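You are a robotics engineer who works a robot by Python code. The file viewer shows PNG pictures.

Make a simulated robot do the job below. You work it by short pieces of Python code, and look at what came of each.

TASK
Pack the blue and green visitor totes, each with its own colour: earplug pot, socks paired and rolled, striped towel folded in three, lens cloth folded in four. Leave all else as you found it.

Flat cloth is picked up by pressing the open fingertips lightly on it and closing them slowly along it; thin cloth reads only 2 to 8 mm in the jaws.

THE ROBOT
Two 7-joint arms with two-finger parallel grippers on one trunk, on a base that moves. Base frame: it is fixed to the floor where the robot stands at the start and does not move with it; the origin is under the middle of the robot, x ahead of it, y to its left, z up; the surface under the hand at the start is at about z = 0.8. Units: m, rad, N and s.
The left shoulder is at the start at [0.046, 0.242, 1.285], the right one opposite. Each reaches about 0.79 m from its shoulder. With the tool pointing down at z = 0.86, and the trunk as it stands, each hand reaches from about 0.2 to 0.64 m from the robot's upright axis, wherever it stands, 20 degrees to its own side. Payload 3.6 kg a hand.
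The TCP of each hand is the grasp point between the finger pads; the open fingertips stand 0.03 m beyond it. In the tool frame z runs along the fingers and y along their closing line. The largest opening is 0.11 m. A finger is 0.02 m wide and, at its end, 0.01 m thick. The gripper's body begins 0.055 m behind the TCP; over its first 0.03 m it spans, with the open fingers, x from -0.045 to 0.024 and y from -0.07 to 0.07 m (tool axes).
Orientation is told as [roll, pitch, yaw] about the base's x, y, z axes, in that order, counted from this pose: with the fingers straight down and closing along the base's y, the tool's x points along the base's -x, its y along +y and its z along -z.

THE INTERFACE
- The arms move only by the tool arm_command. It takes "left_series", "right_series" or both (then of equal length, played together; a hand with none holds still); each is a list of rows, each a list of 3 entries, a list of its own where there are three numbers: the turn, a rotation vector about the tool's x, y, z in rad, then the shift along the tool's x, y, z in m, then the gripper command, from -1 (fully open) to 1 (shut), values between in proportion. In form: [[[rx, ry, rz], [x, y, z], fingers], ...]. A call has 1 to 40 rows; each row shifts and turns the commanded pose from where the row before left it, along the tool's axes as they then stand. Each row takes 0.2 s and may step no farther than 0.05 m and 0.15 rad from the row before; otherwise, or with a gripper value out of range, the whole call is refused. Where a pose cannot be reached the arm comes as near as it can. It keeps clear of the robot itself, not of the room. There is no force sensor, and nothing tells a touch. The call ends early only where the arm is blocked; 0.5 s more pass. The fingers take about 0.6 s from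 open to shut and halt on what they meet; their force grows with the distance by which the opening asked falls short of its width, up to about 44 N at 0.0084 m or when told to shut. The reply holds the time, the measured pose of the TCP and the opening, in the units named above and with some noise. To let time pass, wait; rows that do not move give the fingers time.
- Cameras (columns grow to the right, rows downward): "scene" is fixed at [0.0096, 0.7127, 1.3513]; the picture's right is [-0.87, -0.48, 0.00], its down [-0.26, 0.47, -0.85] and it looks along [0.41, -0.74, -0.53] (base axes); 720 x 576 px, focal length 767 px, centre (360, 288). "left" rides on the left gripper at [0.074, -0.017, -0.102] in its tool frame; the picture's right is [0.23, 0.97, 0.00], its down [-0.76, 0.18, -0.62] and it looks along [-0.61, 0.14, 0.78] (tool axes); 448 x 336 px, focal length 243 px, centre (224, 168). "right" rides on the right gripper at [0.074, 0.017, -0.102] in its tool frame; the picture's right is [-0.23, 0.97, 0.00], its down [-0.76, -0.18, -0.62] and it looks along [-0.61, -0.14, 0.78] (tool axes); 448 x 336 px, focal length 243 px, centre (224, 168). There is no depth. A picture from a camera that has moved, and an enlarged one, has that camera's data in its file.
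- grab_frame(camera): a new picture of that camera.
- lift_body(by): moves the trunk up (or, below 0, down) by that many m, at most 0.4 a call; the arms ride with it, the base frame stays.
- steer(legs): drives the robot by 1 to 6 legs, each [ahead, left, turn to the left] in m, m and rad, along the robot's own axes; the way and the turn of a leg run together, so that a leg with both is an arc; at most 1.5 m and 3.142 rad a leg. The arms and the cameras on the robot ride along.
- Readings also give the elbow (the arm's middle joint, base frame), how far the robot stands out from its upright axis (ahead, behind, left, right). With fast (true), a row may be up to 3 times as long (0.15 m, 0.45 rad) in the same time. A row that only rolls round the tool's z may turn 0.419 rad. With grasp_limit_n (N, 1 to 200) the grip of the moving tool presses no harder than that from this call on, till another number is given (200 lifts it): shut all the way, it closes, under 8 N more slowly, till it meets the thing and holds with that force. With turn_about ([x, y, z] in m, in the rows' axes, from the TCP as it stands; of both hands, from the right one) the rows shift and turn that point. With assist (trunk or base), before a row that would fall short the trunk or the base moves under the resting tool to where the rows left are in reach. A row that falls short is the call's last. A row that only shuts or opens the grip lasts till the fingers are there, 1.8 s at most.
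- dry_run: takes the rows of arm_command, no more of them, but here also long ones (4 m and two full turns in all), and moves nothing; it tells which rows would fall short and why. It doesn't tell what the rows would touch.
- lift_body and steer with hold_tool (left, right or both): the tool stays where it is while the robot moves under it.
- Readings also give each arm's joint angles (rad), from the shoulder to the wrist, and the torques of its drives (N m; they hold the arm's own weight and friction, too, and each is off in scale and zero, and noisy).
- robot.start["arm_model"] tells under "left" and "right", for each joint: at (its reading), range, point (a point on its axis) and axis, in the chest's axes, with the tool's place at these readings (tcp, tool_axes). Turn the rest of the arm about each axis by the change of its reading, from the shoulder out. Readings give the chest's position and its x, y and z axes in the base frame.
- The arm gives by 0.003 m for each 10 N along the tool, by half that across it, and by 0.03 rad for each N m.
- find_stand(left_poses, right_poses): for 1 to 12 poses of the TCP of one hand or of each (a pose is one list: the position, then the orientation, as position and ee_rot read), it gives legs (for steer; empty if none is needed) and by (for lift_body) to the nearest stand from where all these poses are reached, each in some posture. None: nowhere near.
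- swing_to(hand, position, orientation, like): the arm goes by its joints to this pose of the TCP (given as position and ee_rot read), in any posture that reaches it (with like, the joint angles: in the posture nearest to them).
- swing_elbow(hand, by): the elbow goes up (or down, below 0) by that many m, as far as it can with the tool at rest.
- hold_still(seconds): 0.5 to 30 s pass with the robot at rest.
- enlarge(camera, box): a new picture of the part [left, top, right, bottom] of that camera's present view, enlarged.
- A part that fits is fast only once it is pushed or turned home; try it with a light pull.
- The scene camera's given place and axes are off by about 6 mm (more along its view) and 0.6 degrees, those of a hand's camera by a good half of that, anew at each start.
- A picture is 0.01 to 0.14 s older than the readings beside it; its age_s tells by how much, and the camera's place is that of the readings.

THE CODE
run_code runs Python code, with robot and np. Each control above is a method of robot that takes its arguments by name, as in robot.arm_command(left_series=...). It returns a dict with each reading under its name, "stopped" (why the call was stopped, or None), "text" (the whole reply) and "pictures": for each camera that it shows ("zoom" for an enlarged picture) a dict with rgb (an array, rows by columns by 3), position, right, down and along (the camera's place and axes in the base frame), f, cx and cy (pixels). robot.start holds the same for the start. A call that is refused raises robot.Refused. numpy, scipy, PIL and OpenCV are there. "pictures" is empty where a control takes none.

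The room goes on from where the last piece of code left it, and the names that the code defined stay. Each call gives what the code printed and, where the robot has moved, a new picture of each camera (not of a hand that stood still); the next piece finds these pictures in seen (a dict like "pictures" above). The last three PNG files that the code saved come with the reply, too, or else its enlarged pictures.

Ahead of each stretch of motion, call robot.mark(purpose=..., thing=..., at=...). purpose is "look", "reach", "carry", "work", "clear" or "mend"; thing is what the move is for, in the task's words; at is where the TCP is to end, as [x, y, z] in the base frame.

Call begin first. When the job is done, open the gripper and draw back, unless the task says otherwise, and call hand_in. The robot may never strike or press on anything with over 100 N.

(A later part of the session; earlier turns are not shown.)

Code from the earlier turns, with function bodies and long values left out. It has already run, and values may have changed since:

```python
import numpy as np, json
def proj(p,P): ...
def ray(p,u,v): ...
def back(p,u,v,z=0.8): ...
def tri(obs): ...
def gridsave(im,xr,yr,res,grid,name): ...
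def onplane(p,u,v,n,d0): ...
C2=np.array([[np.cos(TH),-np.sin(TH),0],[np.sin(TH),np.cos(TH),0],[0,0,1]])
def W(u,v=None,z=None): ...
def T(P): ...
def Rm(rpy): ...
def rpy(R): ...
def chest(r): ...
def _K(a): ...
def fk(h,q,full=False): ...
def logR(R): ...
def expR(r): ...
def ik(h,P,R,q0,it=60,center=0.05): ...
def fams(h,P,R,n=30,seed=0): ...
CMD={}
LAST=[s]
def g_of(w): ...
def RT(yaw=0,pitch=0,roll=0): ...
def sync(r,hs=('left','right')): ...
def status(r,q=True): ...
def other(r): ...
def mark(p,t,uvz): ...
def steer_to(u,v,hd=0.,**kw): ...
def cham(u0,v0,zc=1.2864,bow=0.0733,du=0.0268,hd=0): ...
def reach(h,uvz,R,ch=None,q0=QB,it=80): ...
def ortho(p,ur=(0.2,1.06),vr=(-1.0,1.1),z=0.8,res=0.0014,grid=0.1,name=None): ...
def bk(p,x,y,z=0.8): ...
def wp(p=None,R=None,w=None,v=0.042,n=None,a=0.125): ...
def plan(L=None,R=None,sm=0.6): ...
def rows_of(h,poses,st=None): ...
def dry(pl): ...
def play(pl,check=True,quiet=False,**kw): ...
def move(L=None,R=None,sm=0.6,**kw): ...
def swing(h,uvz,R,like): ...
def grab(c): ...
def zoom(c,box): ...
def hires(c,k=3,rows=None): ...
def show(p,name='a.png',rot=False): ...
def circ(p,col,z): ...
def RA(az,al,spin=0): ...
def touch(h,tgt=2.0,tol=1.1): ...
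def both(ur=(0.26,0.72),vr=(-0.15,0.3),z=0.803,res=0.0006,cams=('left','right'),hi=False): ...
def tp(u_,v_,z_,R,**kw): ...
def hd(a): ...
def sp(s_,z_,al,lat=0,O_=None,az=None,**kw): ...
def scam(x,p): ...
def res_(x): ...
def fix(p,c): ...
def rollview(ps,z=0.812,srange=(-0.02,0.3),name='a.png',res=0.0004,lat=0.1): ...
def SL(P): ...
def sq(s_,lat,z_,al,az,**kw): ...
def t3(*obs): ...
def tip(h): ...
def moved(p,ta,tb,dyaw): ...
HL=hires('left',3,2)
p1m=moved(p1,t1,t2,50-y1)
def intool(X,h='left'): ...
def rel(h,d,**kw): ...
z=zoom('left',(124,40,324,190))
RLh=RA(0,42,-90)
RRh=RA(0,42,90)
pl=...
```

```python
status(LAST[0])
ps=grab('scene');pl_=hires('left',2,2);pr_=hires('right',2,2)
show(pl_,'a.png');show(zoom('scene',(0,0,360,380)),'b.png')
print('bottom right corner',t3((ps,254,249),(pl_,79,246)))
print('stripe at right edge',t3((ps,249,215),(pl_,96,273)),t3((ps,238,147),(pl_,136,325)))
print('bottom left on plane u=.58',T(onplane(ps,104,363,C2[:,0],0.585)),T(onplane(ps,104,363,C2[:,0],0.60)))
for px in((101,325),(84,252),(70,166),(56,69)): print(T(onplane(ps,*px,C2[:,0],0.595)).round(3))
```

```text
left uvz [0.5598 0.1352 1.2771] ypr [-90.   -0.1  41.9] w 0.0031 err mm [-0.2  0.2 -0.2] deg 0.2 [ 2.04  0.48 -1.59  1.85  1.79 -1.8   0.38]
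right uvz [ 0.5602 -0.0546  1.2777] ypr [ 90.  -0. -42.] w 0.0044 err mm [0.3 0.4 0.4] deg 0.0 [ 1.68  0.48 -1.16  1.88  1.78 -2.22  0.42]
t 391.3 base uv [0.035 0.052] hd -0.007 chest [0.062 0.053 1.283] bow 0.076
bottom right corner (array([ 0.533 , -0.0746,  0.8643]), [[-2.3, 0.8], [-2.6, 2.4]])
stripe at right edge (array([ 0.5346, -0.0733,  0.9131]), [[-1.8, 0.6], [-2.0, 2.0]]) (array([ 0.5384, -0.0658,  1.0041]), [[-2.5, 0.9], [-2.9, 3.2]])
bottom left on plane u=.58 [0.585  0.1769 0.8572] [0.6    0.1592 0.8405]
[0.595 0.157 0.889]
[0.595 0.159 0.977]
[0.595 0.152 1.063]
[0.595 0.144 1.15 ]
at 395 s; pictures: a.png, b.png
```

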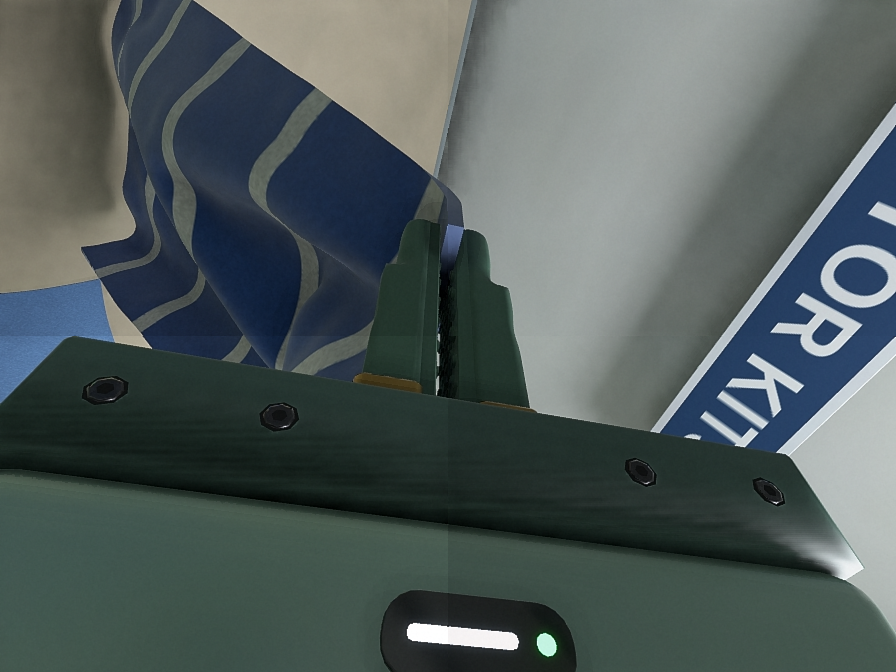

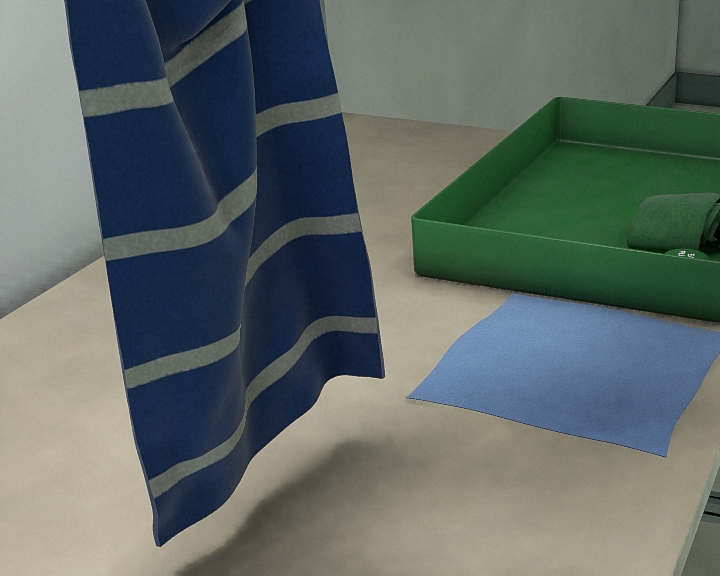

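```python
print(tip('left'),tip('right'))
p=grab('scene'); show(p,'s.png')
```

```text
[0.58  0.135 1.255] [ 0.58  -0.055  1.255]
at 395 s; pictures: s.png
```

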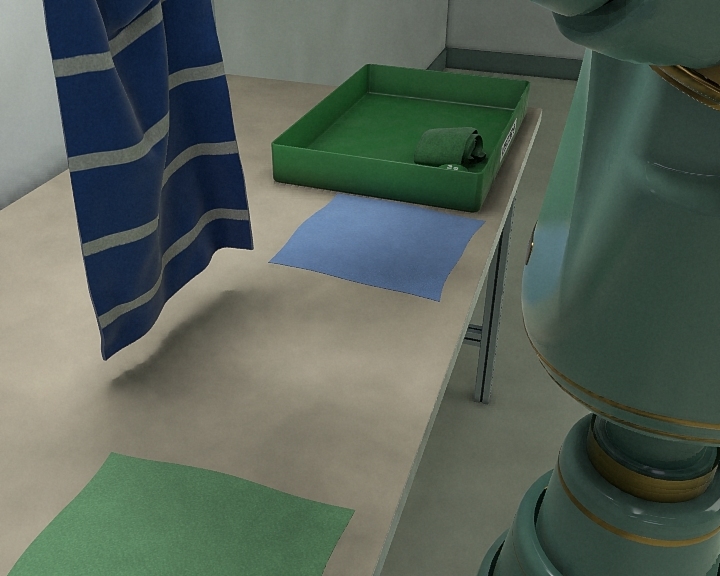

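```python
pl_=grab('left');pr_=grab('right');show(pl_,'a.png');show(pr_,'b.png')
status(LAST[0])
for h in('left','right'):
    print(h,[T(CMD[h][1][:,i]).round(2) for i in range(3)])
print(T(pl_['position']),T(pr_['position']))
print(robot.start['text'][:3000])
```

```text
left uvz [0.5598 0.1352 1.2771] ypr [-90.   -0.1  41.9] w 0.0031 err mm [-0.2  0.2 -0.2] deg 0.2 [ 2.04  0.48 -1.59  1.85  1.79 -1.8   0.38]
right uvz [ 0.5602 -0.0546  1.2777] ypr [ 90.  -0. -42.] w 0.0044 err mm [0.3 0.4 0.4] deg 0.0 [ 1.68  0.48 -1.16  1.88  1.78 -2.22  0.42]
t 391.3 base uv [0.035 0.052] hd -0.007 chest [0.062 0.053 1.283] bow 0.076
left [array([-0.,  1., -0.]), array([0.74, 0.  , 0.67]), array([ 0.67,  0.  , -0.74])]
right [array([ 0., -1., -0.]), array([-0.74,  0.  , -0.67]), array([ 0.67,  0.  , -0.74])]
[0.4784 0.2081 1.3433] [ 0.4776 -0.1306  1.3376]
t: 0.0
left_position: [0.4203, 0.4125, 1.018]
left_ee_rot: [0.002, 0.002, 0.009]
left_grip_width: 0.11
left_joint angles: [-0.768, 2.224, 0.248, 1.805, 2.182, -0.979, 0.731]
left_joint torques: [11.23, 6.59, 6.77, -1.82, -0.13, -0.05, 0.16]
left_elbow: [0.2101, 0.4849, 1.394]
right_position: [0.411, -0.0115, 0.9892]
right_ee_rot: [-0.009, -0.002, -0.002]
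right_grip_width: 0.11
right_joint angles: [1.705, 0.18, -1.983, 1.679, -1.95, 1.388, -2.051]
right_joint torques: [12.9, 0.57, 4.89, -0.41, -0.04, 0.01, 0.0]
right_elbow: [0.3578, -0.2711, 1.2931]
trunk travel left (down, up): [-0.4, 0.363]
robot x, y, heading: [0.0007, -0.0025, 0.005]
stands out: [0.48, 0.27, 0.56, 0.33]
chest position: [0.0268, 0.0002, 1.2864]
chest axes: [[0.9973, 0.0, -0.0733], [0.0, 1.0, -0.0002], [0.0733, 0.0002, 0.9973]]
at 395 s; pictures: a.png, b.png
```

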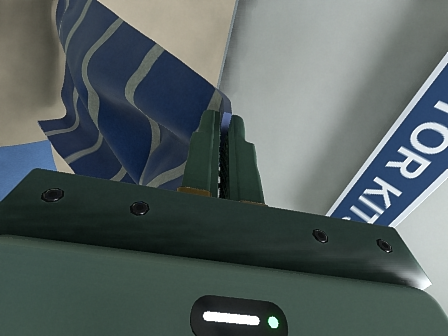

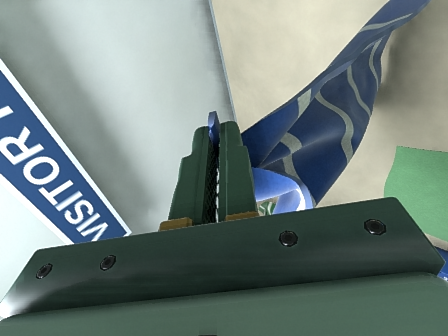

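```python
vc=0.042
L1=[tp(0.76,vc+0.116,1.25,RA(0,48,-90),v=0.03)]
R1=[tp(0.76,vc-0.116,1.25,RA(0,48,90),v=0.03)]
L2=[tp(0.36,vc+0.12,0.95,RA(0,15,-90),v=0.03)]
R2=[tp(0.36,vc-0.12,0.95,RA(0,15,90),v=0.03)]
print(dry(plan(L1+L2,R1+R2)))
```

```text
every row is in reach
at 395 s; pictures: scene
```

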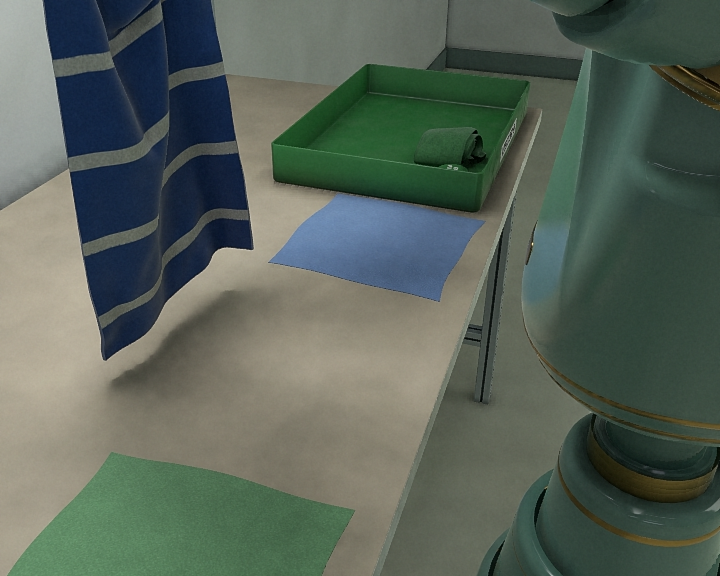

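```python
mark('work','blue striped towel',(0.74,vc+0.116,1.27))
move(L1,R1)
```

```text
left uvz [0.7382 0.1586 1.2692] ypr [-90.    0.1  47.9] w 0.0031 err mm [ 0.5  0.6 -0.9] deg 0.2 [ 1.82  0.27 -1.48  1.08  1.44 -1.43 -0.27]
right uvz [ 0.7379 -0.0728  1.2713] ypr [ 90.   -0.1 -48.1] w 0.0044 err mm [0.2 1.2 1.2] deg 0.2 [ 1.61  0.24 -1.05  1.1   1.21 -1.64 -0.37]
t 398.2 base uv [0.035 0.052] hd -0.007 chest [0.062 0.054 1.283] bow 0.076
at 398 s; pictures: scene, right, left
```

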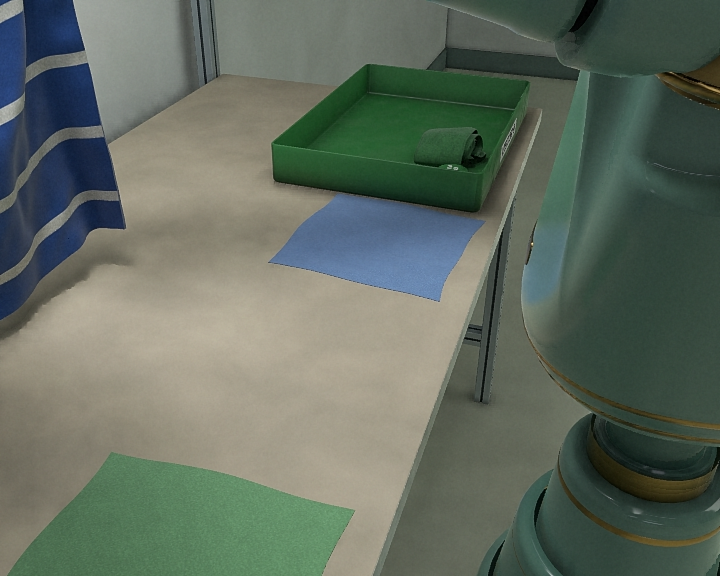

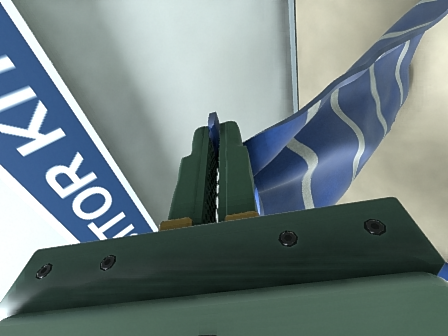

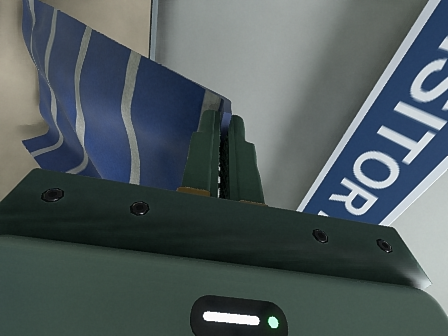

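```python
L2=[tp(0.725,vc+0.117,1.19,RA(0,45,-90),v=0.025),tp(0.40,vc+0.119,0.97,RA(0,20,-90),v=0.028)]
R2=[tp(0.725,vc-0.117,1.19,RA(0,45,90),v=0.025),tp(0.40,vc-0.119,0.97,RA(0,20,90),v=0.028)]
mark('work','blue striped towel',(0.39,vc+0.119,1.0))
move(L2,R2)
```

```text
left uvz [0.3897 0.1608 0.9979] ypr [-90.1  -0.2  19.9] w 0.0031 err mm [-0.  -0.2 -0.3] deg 0.3 [ 1.55  0.57 -1.89  2.31  1.45 -1.74  0.81]
right uvz [ 0.3897 -0.0761  0.9982] ypr [ 89.8  -0.3 -20.4] w 0.0044 err mm [0.  0.9 0. ] deg 0.5 [ 1.1   0.68 -1.43  2.34  1.49 -2.12  0.7 ]
t 402.8 base uv [0.035 0.052] hd -0.007 chest [0.061 0.053 1.284] bow 0.075
at 403 s; pictures: scene, right, left
```

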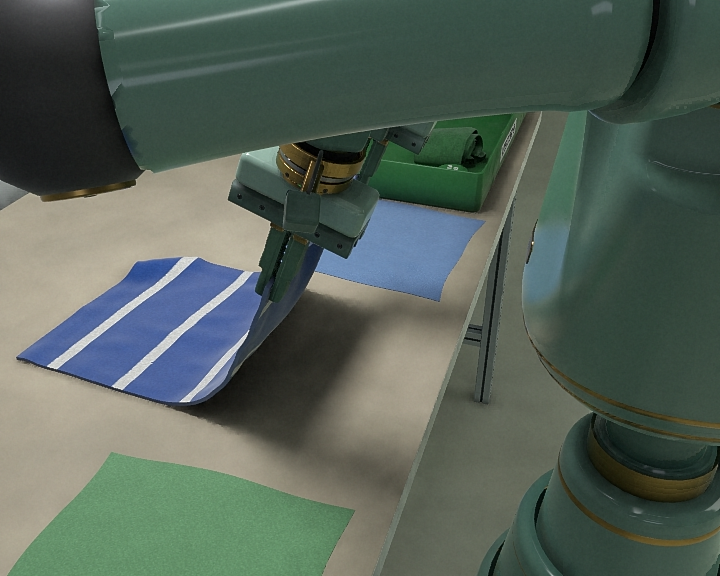

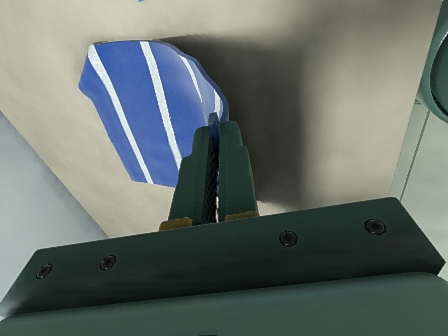

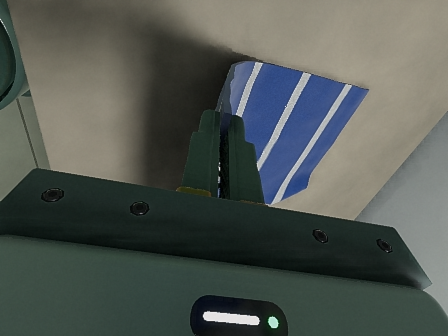

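```python
both((0.3,0.8),(-0.2,0.3),z=0.803,res=0.0006,cams=('scene','left','right'),hi=True)
```

```text
at 403 s; pictures: a.png, b.png, c.png
```

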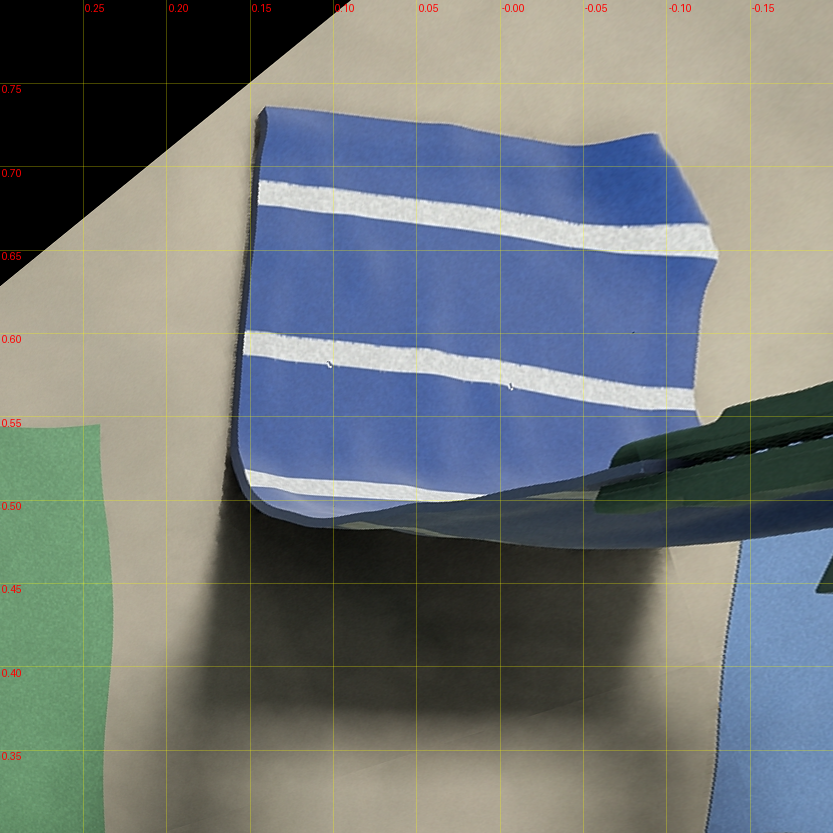

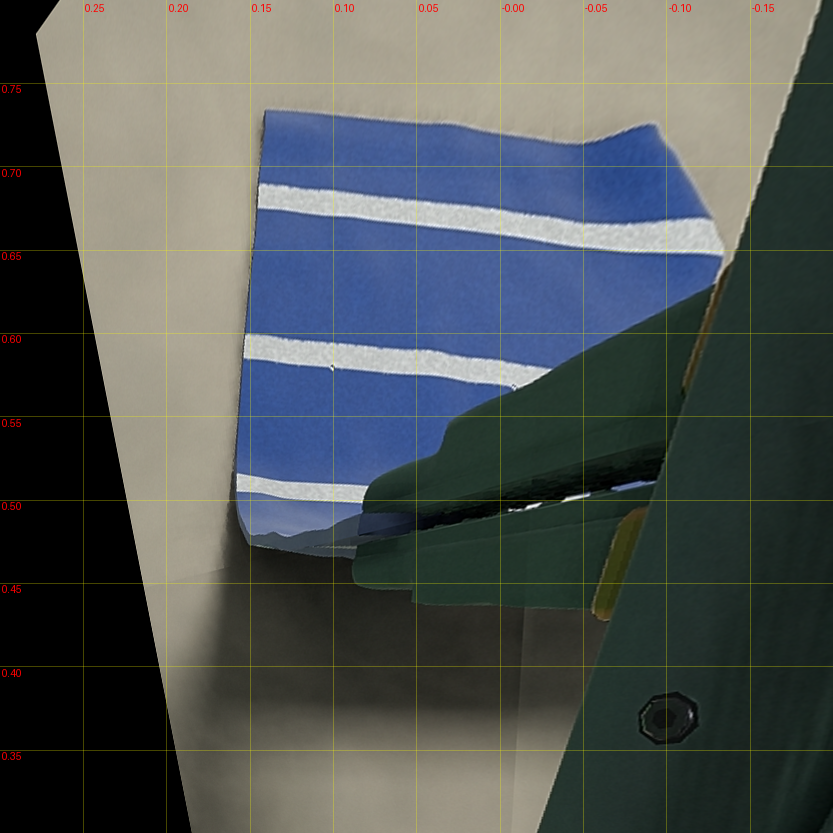

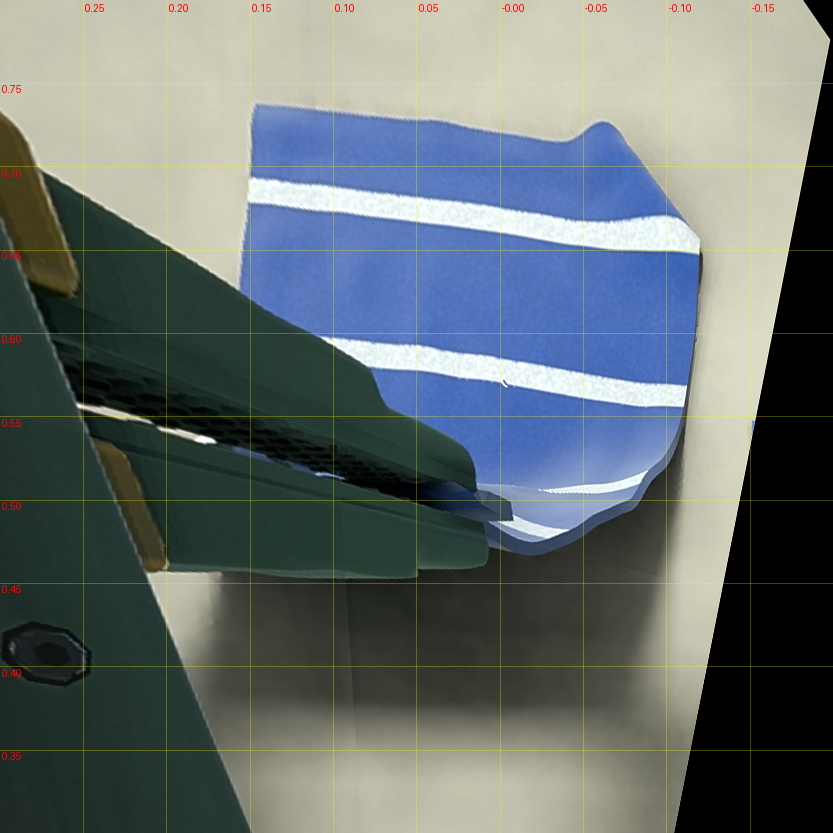

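```python
L2=[tp(0.305,vc+0.121,0.975,RA(0,0,-90),v=0.02)]
R2=[tp(0.305,vc-0.121,0.975,RA(0,0,90),v=0.02)]
mark('work','blue striped towel',(0.305,vc+0.121,1.005))
move(L2,R2)
both((0.3,0.8),(-0.2,0.3),z=0.803,res=0.0006,cams=('scene','left','right'),hi=True)
```

```text
left uvz [0.3049 0.1632 1.0047] ypr [-90.2  -0.    0.2] w 0.0031 err mm [-0.1  0.2 -0.3] deg 0.3 [ 1.58  0.58 -1.87  2.4   1.78 -1.66  0.79]
right uvz [ 0.305  -0.0785  1.0047] ypr [89.8 -0.1 -0.1] w 0.0044 err mm [-0.   0.5 -0.3] deg 0.3 [ 1.17  0.69 -1.47  2.43  1.9  -2.12  0.84]
t 404.6 base uv [0.035 0.052] hd -0.007 chest [0.061 0.054 1.283] bow 0.075
at 405 s; pictures: scene, right, left, a.png, b.png, c.png
```

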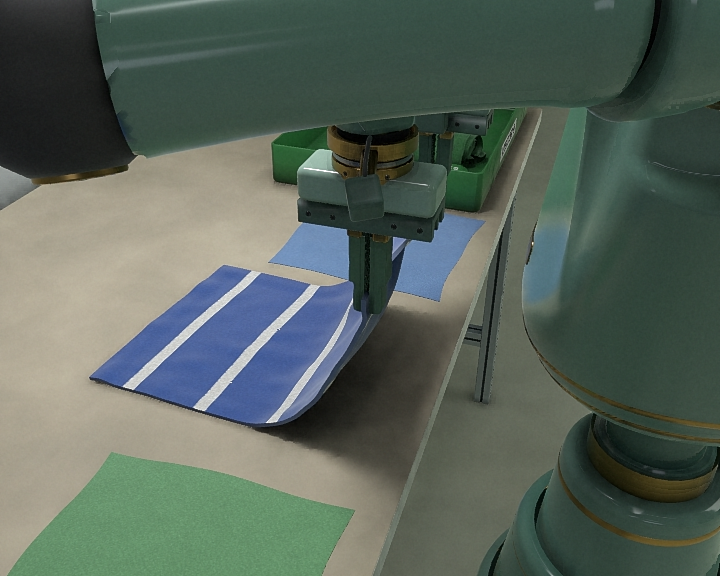

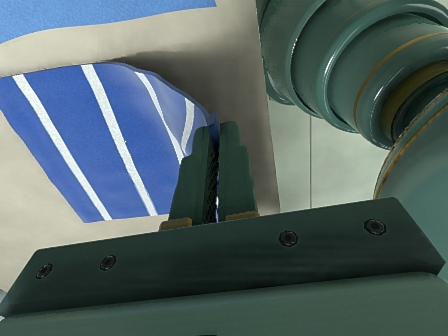

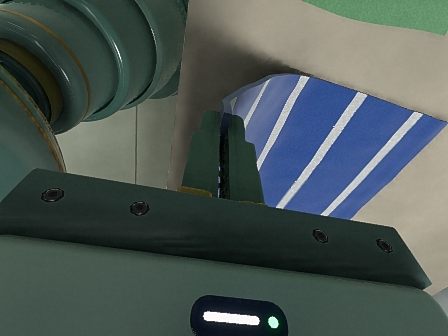

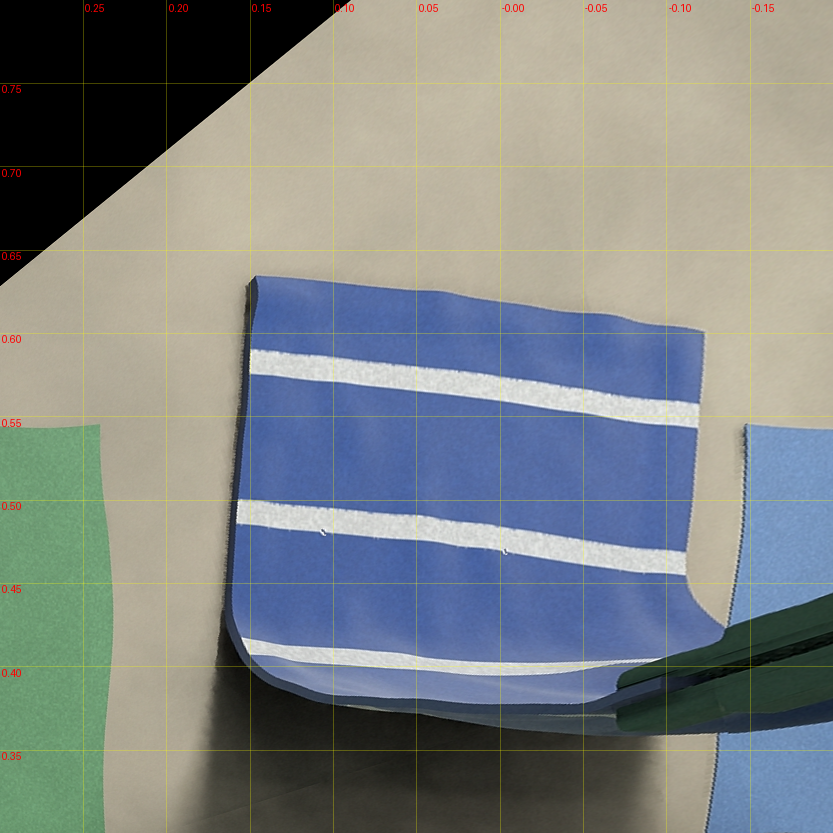

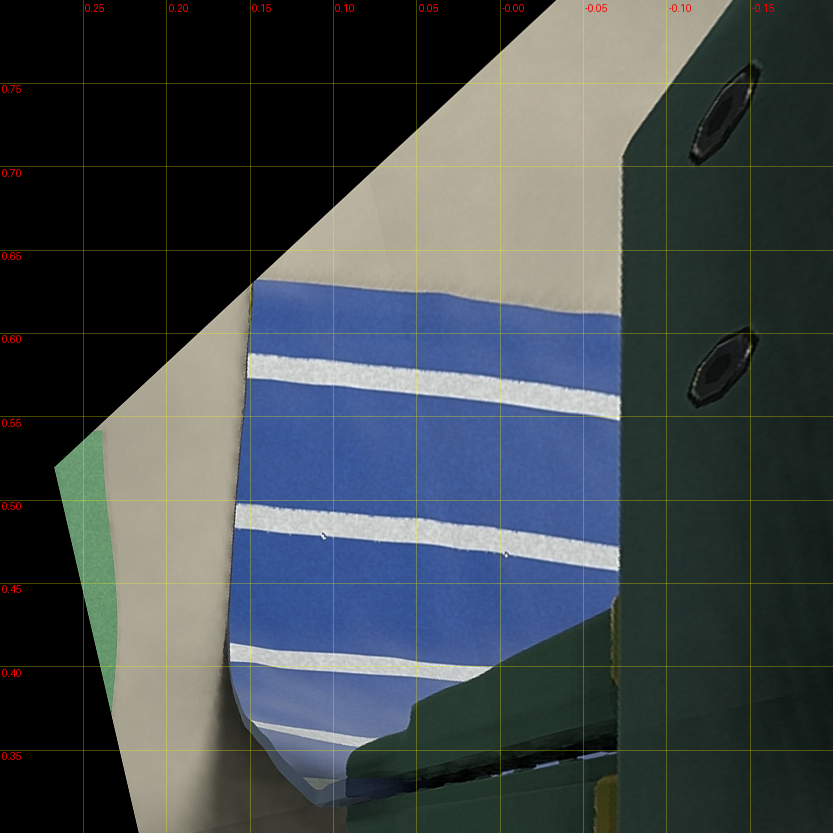

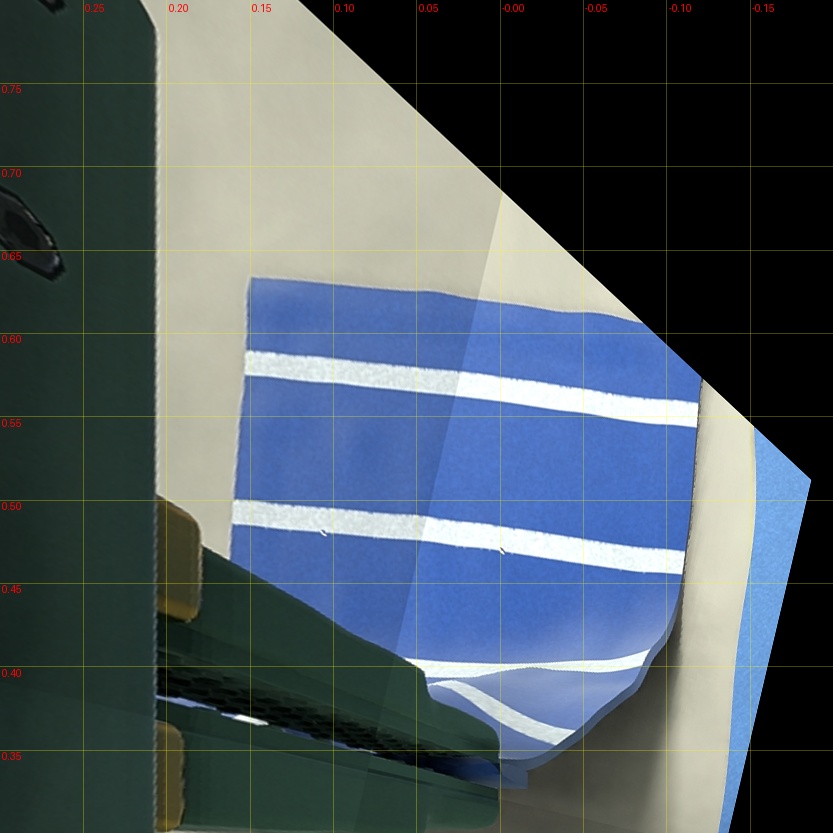

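```python
zl=zoom('left',(170,50,330,170));zr=zoom('right',(110,50,270,170));zs=zoom('scene',(240,220,480,440))
show(zl,'a.png');show(zr,'b.png');show(zs,'c.png')
print(zl['rgb'].shape,zs['rgb'].shape)
```

```text
(336, 448, 3) (576, 720, 3)
at 405 s; pictures: a.png, b.png, c.png
```

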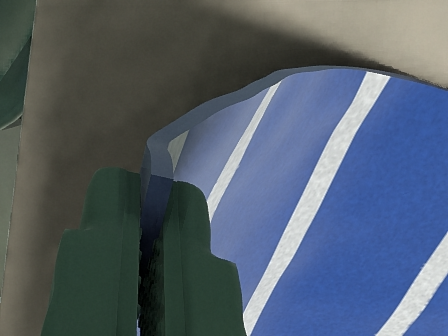

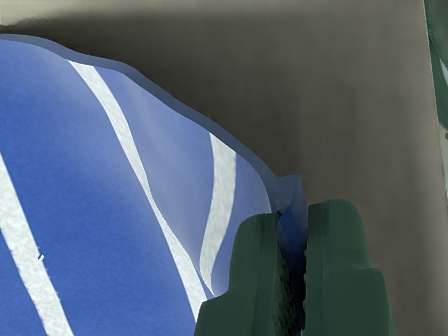

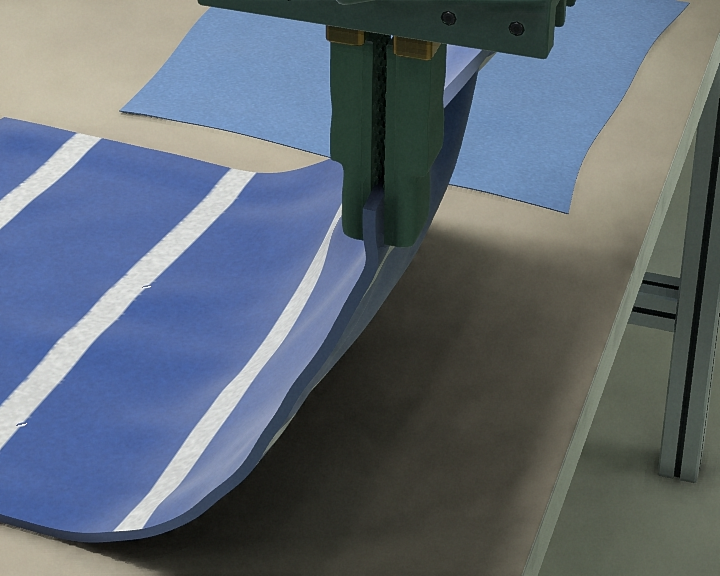

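```python
def rayT(p,x,y):
    a=bk(p,x,y,0.8);b=bk(p,x,y,0.9);return a,(b-a)/0.1
def chain(p,pts,X0,d=0.088):
    out=[np.array(X0)]
    for (x,y) in pts:
        a,dv=rayT(p,x,y);hs=np.linspace(0,0.25,1001);X=a+hs[:,None]*dv
        ds=np.linalg.norm(X-out[-1],axis=1);ok=X[:,2]>out[-1][2]-0.002
        i=np.where(ok&(ds>=d)&(np.r_[ds[0],ds[:-1]]<d))[0]
        i=i[0] if len(i) else np.argmin(np.abs(ds-d)+10*(~ok))
        out.append(X[i])
    return np.array(out)
cr=chain(zr,[(82,62),(224,140)],(0.463,-0.111,0.803));print(cr.round(3),np.linalg.norm(cr[-1]-tip('right')))
cl=chain(zl,[(378,72),(277,83),(180,136)],(0.492,0.159,0.803));print(cl.round(3),np.linalg.norm(cl[-1]-tip('left')),np.linalg.norm(cl[-2]-tip('left')))
print(tip('left'),tip('right'))
```

```text
[[ 0.463 -0.111  0.803]
 [ 0.388 -0.097  0.846]
 [ 0.33  -0.081  0.912]] 0.06844952932886207
[[0.492 0.159 0.803]
 [0.405 0.165 0.812]
 [0.347 0.17  0.879]
 [0.309 0.176 0.958]] 0.021969932763999105 0.10528535858451074
[0.305 0.163 0.975] [ 0.305 -0.079  0.975]
at 405 s; pictures: none, as the robot has not moved
```

```python
Lf=[tp(0.315,0.156,0.908,RA(180-5,8,-92),v=0.02),tp(0.372,0.151,0.884,RA(175,22,-95),v=0.02),tp(0.422,0.147,0.848,RA(175,36,-95),v=0.02),tp(0.443,0.145,0.825,RA(175,38,-95),v=0.015)]
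Rf=[tp(0.293,-0.082,0.880,RA(175,8,92),v=0.02),tp(0.333,-0.087,0.864,RA(175,22,97),v=0.02),tp(0.367,-0.090,0.842,RA(175,36,102),v=0.02),tp(0.383,-0.091,0.825,RA(175,38,104),v=0.015)]
print(dry(plan(Lf,Rf)))
for h,x in(('left',Lf),('right',Rf)):
    q0=np.array(LAST[0][h+'_joint angles'])
    for a in x:
        q0,e,m=reach(h,a['p'],a['R'],q0=q0);print(h,q0.round(2),np.round(e,4),round(m,2))
```

```text
every row is in reach
left [ 1.21  0.58 -1.68  2.15  1.78 -1.8   0.57] 0.0 0.36
left [ 1.19  0.46 -1.61  1.67  2.09 -1.87  0.17] 0.0 0.78
left [ 1.1   0.18 -1.47  0.98  2.3  -2.17 -0.08] 0.0 0.56
left [ 1.04 -0.02 -1.24  0.55  2.1  -2.29 -0.26] 0.0 0.38
right [ 1.04  0.7  -1.61  2.21  1.65 -1.81  0.48] 0.0 0.31
right [ 1.07  0.64 -1.56  1.84  1.96 -1.79  0.06] 0.0 0.67
right [ 1.04  0.48 -1.5   1.38  2.25 -1.98 -0.25] 0.0 0.61
right [ 1.    0.4  -1.45  1.19  2.26 -2.05 -0.36] 0.0 0.6
at 405 s; pictures: scene
```

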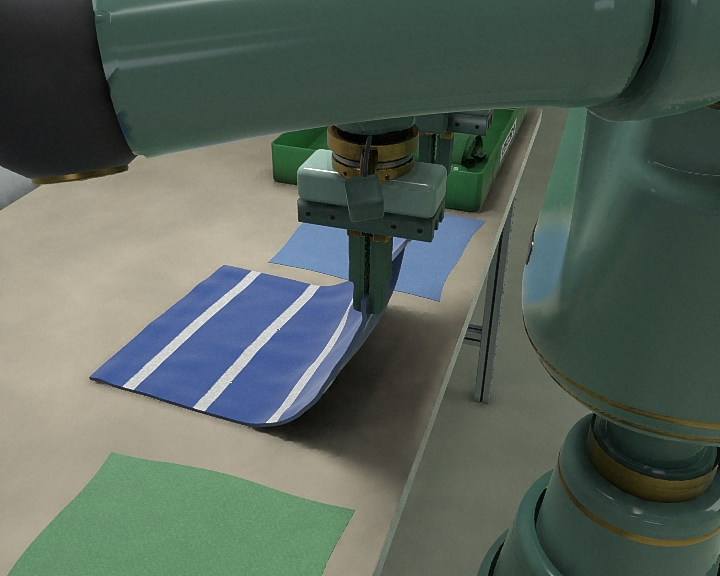

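```python
mark('work','blue striped towel',(0.461,0.143,0.849))
move(Lf,Rf)
both((0.25,0.7),(-0.2,0.25),z=0.806,res=0.0006,cams=('scene','left','right'),hi=True)
```

```text
left uvz [0.4602 0.1426 0.8479] ypr [-95.    0.4 -38.2] w 0.0031 err mm [-1.2 -0.8 -0.7] deg 0.5 [ 1.18 -0.01 -1.77  0.56  2.49 -2.04 -0.4 ]
right uvz [ 0.4025 -0.0913  0.8487] ypr [99.9 11.7 36.4] w 0.0044 err mm [1.1 1.3 0.1] deg 0.4 [ 0.95  0.39 -1.35  1.19  2.23 -2.12 -0.31]
t 408.6 base uv [0.035 0.052] hd -0.007 chest [0.061 0.054 1.283] bow 0.075
at 409 s; pictures: scene, right, left, a.png, b.png, c.png
```

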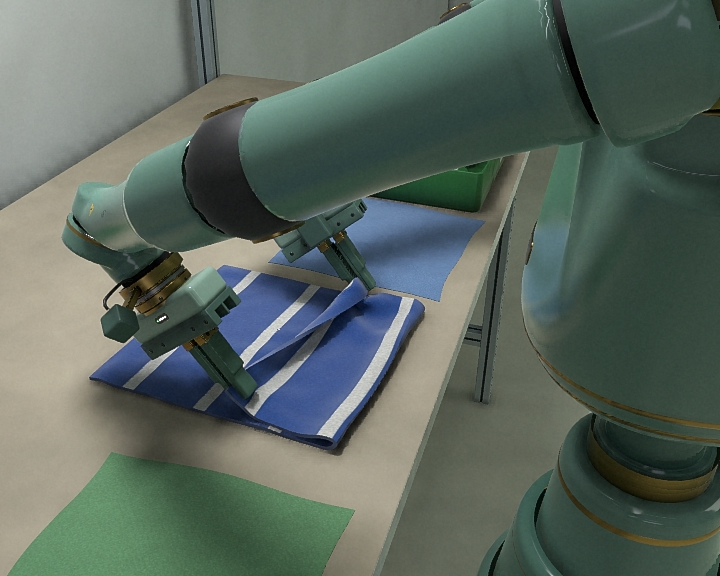

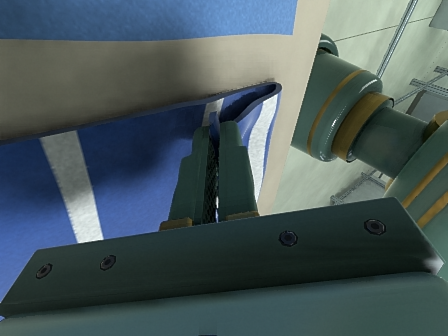

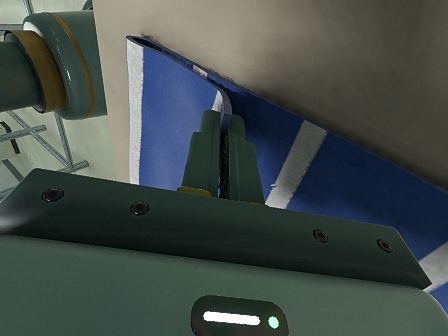

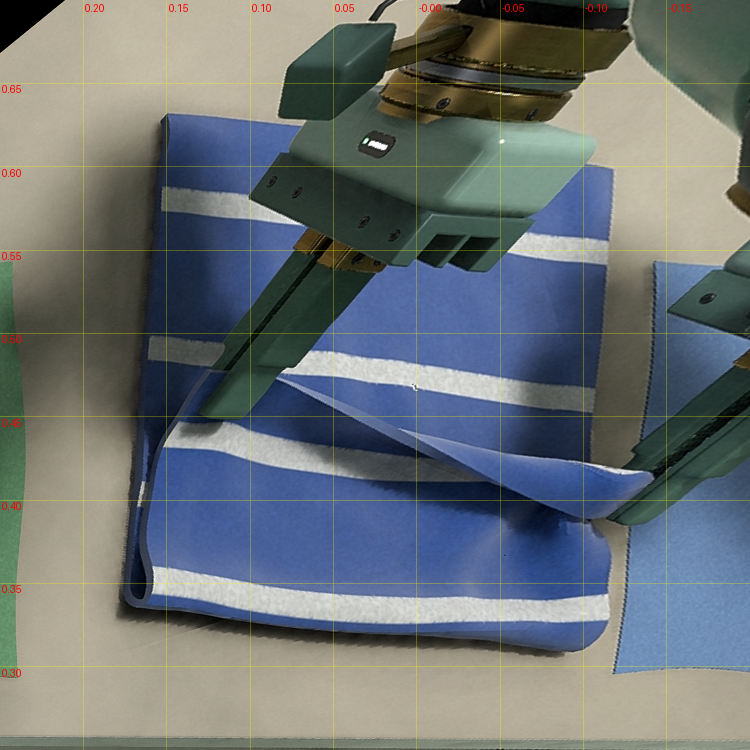

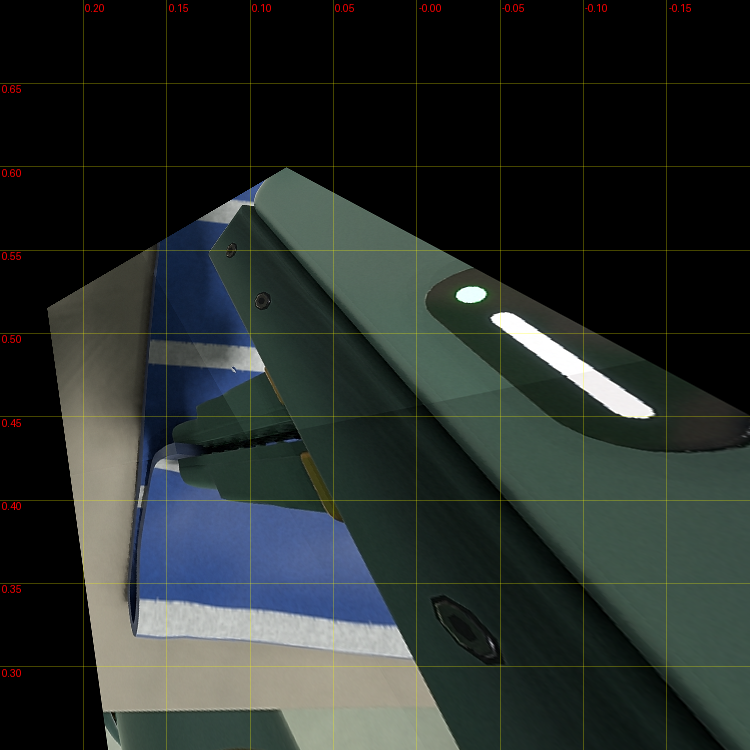

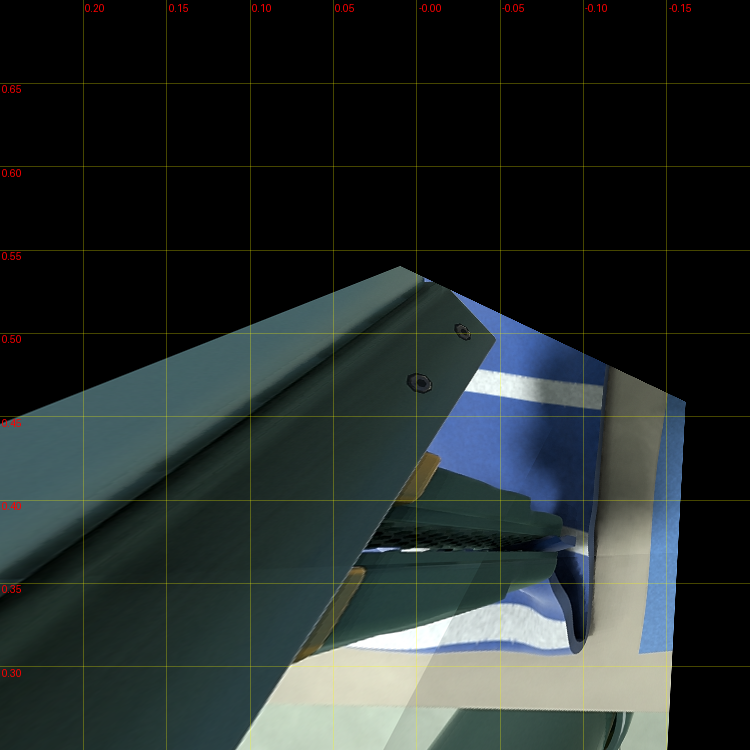

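```python
zs=zoom('scene',(300,250,420,346));show(zs,'a.png')
zr=zoom('right',(170,70,300,200));show(zr,'b.png')
```

```text
at 409 s; pictures: a.png, b.png
```

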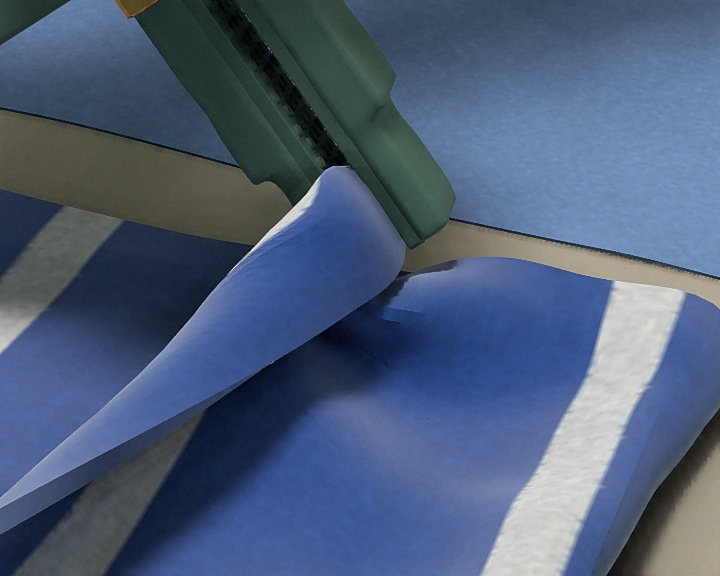

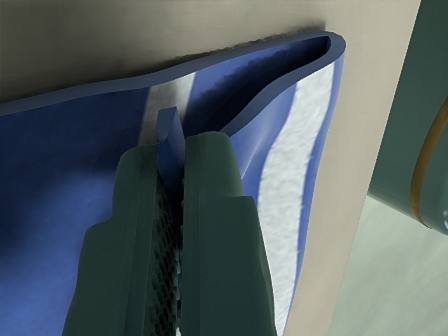

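```python
Rr=[tp(0.402,-0.090,0.824,RA(175,22,95),v=0.012),
    tp(0.420,-0.088,0.820,RA(175,4,88),w=0.03,n=3),
    tp(0.478,-0.092,0.8165,RA(175,0,85),v=0.016),
    tp(0.495,-0.095,0.845,RA(175,0,85),n=2),
    tp(0.53,-0.10,0.90,RA(175,0,85),w=0.034,v=0.03)]
Lr=[None,None,
    tp(0.452,0.1445,0.825,RA(175,30,-95),w=0.024),
    tp(0.485,0.142,0.84,RA(175,20,-95),w=0.03),
    tp(0.55,0.135,0.90,RA(175,0,-95),w=0.034,v=0.03)]
mark('clear','blue striped towel',(0.53,-0.10,0.93))
move(Lr,Rr,sm=0.4)
both((0.25,0.7),(-0.2,0.25),z=0.806,res=0.0006,cams=('scene','left','right'),hi=True)
```

```text
left uvz [0.5499 0.1352 0.9291] ypr [-95.1   0.1  -0.2] w 0.0343 err mm [-0.1  0.2 -0.9] deg 0.3 [ 1.44  0.28 -1.78  1.25  1.9  -1.49 -0.21]
right uvz [ 0.5305 -0.1004  0.9299] ypr [85.1 -0.1  0.2] w 0.0341 err mm [ 0.5 -0.4 -0.1] deg 0.3 [ 1.08  0.47 -1.23  1.45  1.69 -1.91  0.02]
t 412.2 base uv [0.035 0.052] hd -0.007 chest [0.061 0.054 1.283] bow 0.076
at 412 s; pictures: scene, right, left, a.png, b.png, c.png
```

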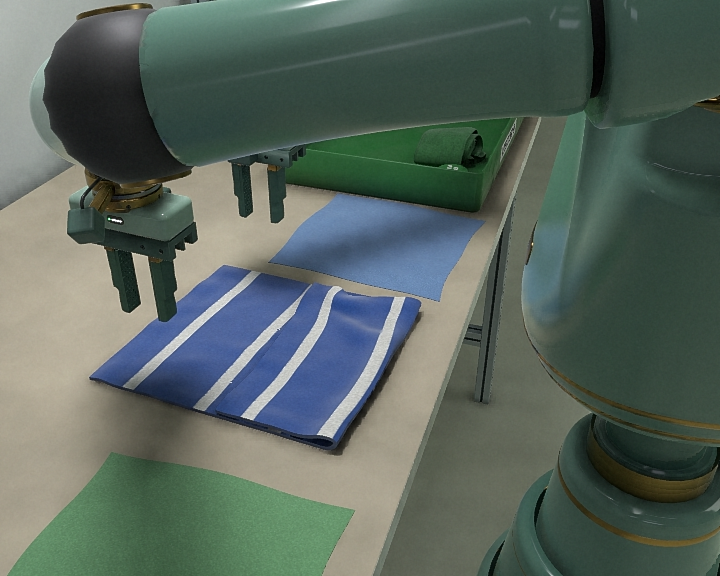

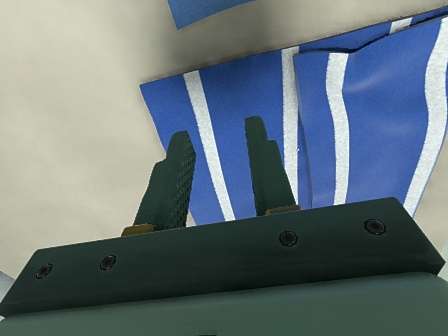

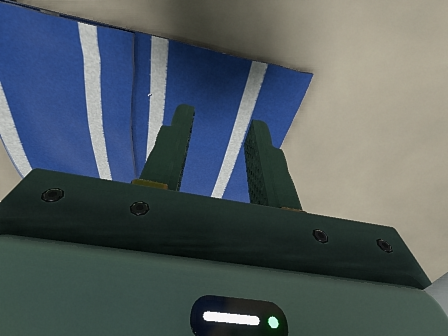

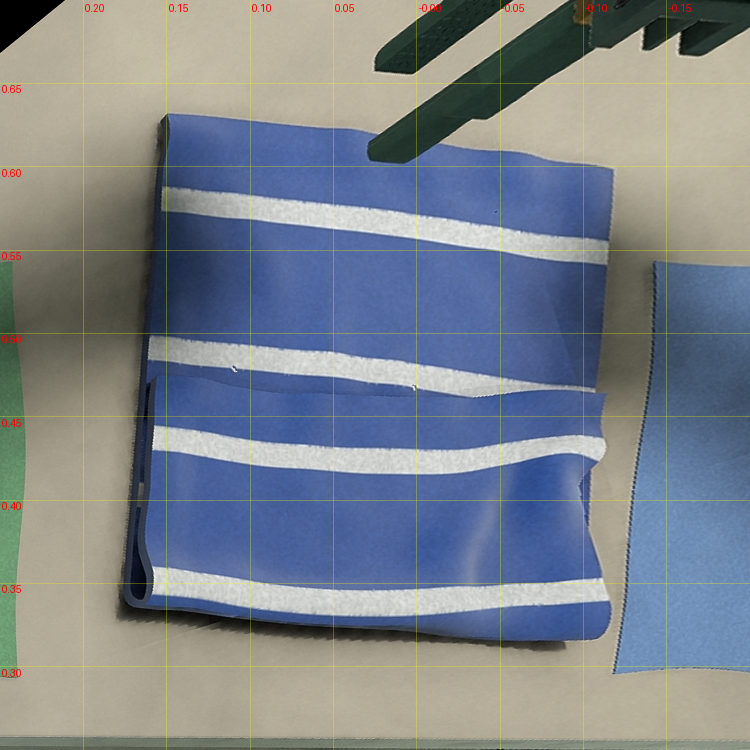

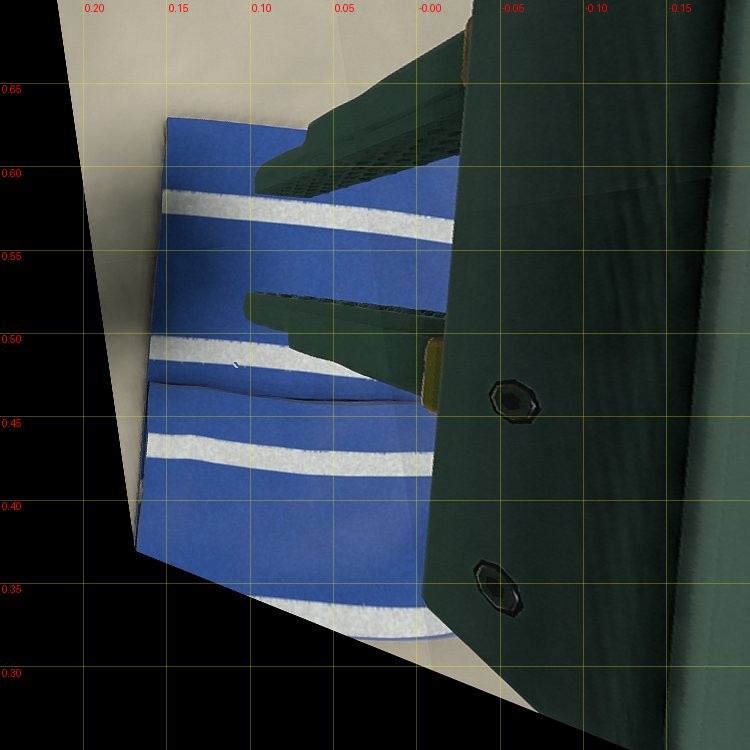

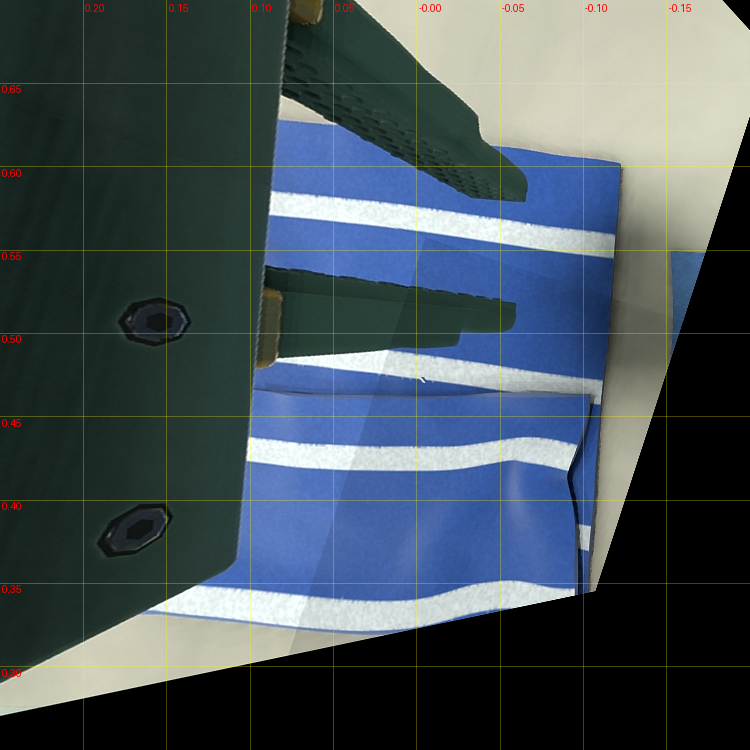

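```python
AZT=-6.
eu=hd(AZT) if np.size(hd(AZT))==3 else np.r_[hd(AZT),0]
print(eu)
ev=np.array([-eu[1],eu[0],0])
gl=np.array([0.631,0.150,0])-0.016*ev-0.014*eu; gr=np.array([0.601,-0.122,0])+0.016*ev-0.014*eu
RLg=RA(180+AZT,5,-90+AZT);RRg=RA(180+AZT,5,90+AZT)
Lg=[tp(gl[0],gl[1],0.83,RLg,w=0.036),tp(gl[0],gl[1],0.8005,RLg,v=0.012)]
Rg=[tp(gr[0],gr[1],0.83,RRg,w=0.036),tp(gr[0],gr[1],0.8005,RRg,v=0.012)]
print(dry(plan(Lg,Rg)))
for h,x in(('left',Lg),('right',Rg)):
    q0=np.array(LAST[0][h+'_joint angles'])
    for a in x:
        q0,e,m=reach(h,a['p'],a['R'],q0=q0);print(h,q0.round(2),np.round(e,4),round(m,2))
```

```text
[ 0.9945 -0.1045  0.    ]
left hand would fall short: row 3, 4, 5 (row 3: the arm is stretched; short by 0.012 m and 0.017 rad; the last pose is in reach with the trunk moved by -0.15 m; with assist the robot looks for a place from which the rows are in reach)
left [ 1.24 -0.25 -0.85  0.03  1.16 -1.5  -0.94] 0.0271 0.0
left [ 1.16 -0.21 -0.83  0.14  1.08 -1.49 -0.9 ] 0.0419 0.1
right [ 1.08  0.16 -1.11  0.71  1.53 -1.72 -0.47] 0.0 0.56
right [ 1.07  0.07 -1.05  0.51  1.41 -1.61 -0.62] 0.0 0.47
at 412 s; pictures: scene
```

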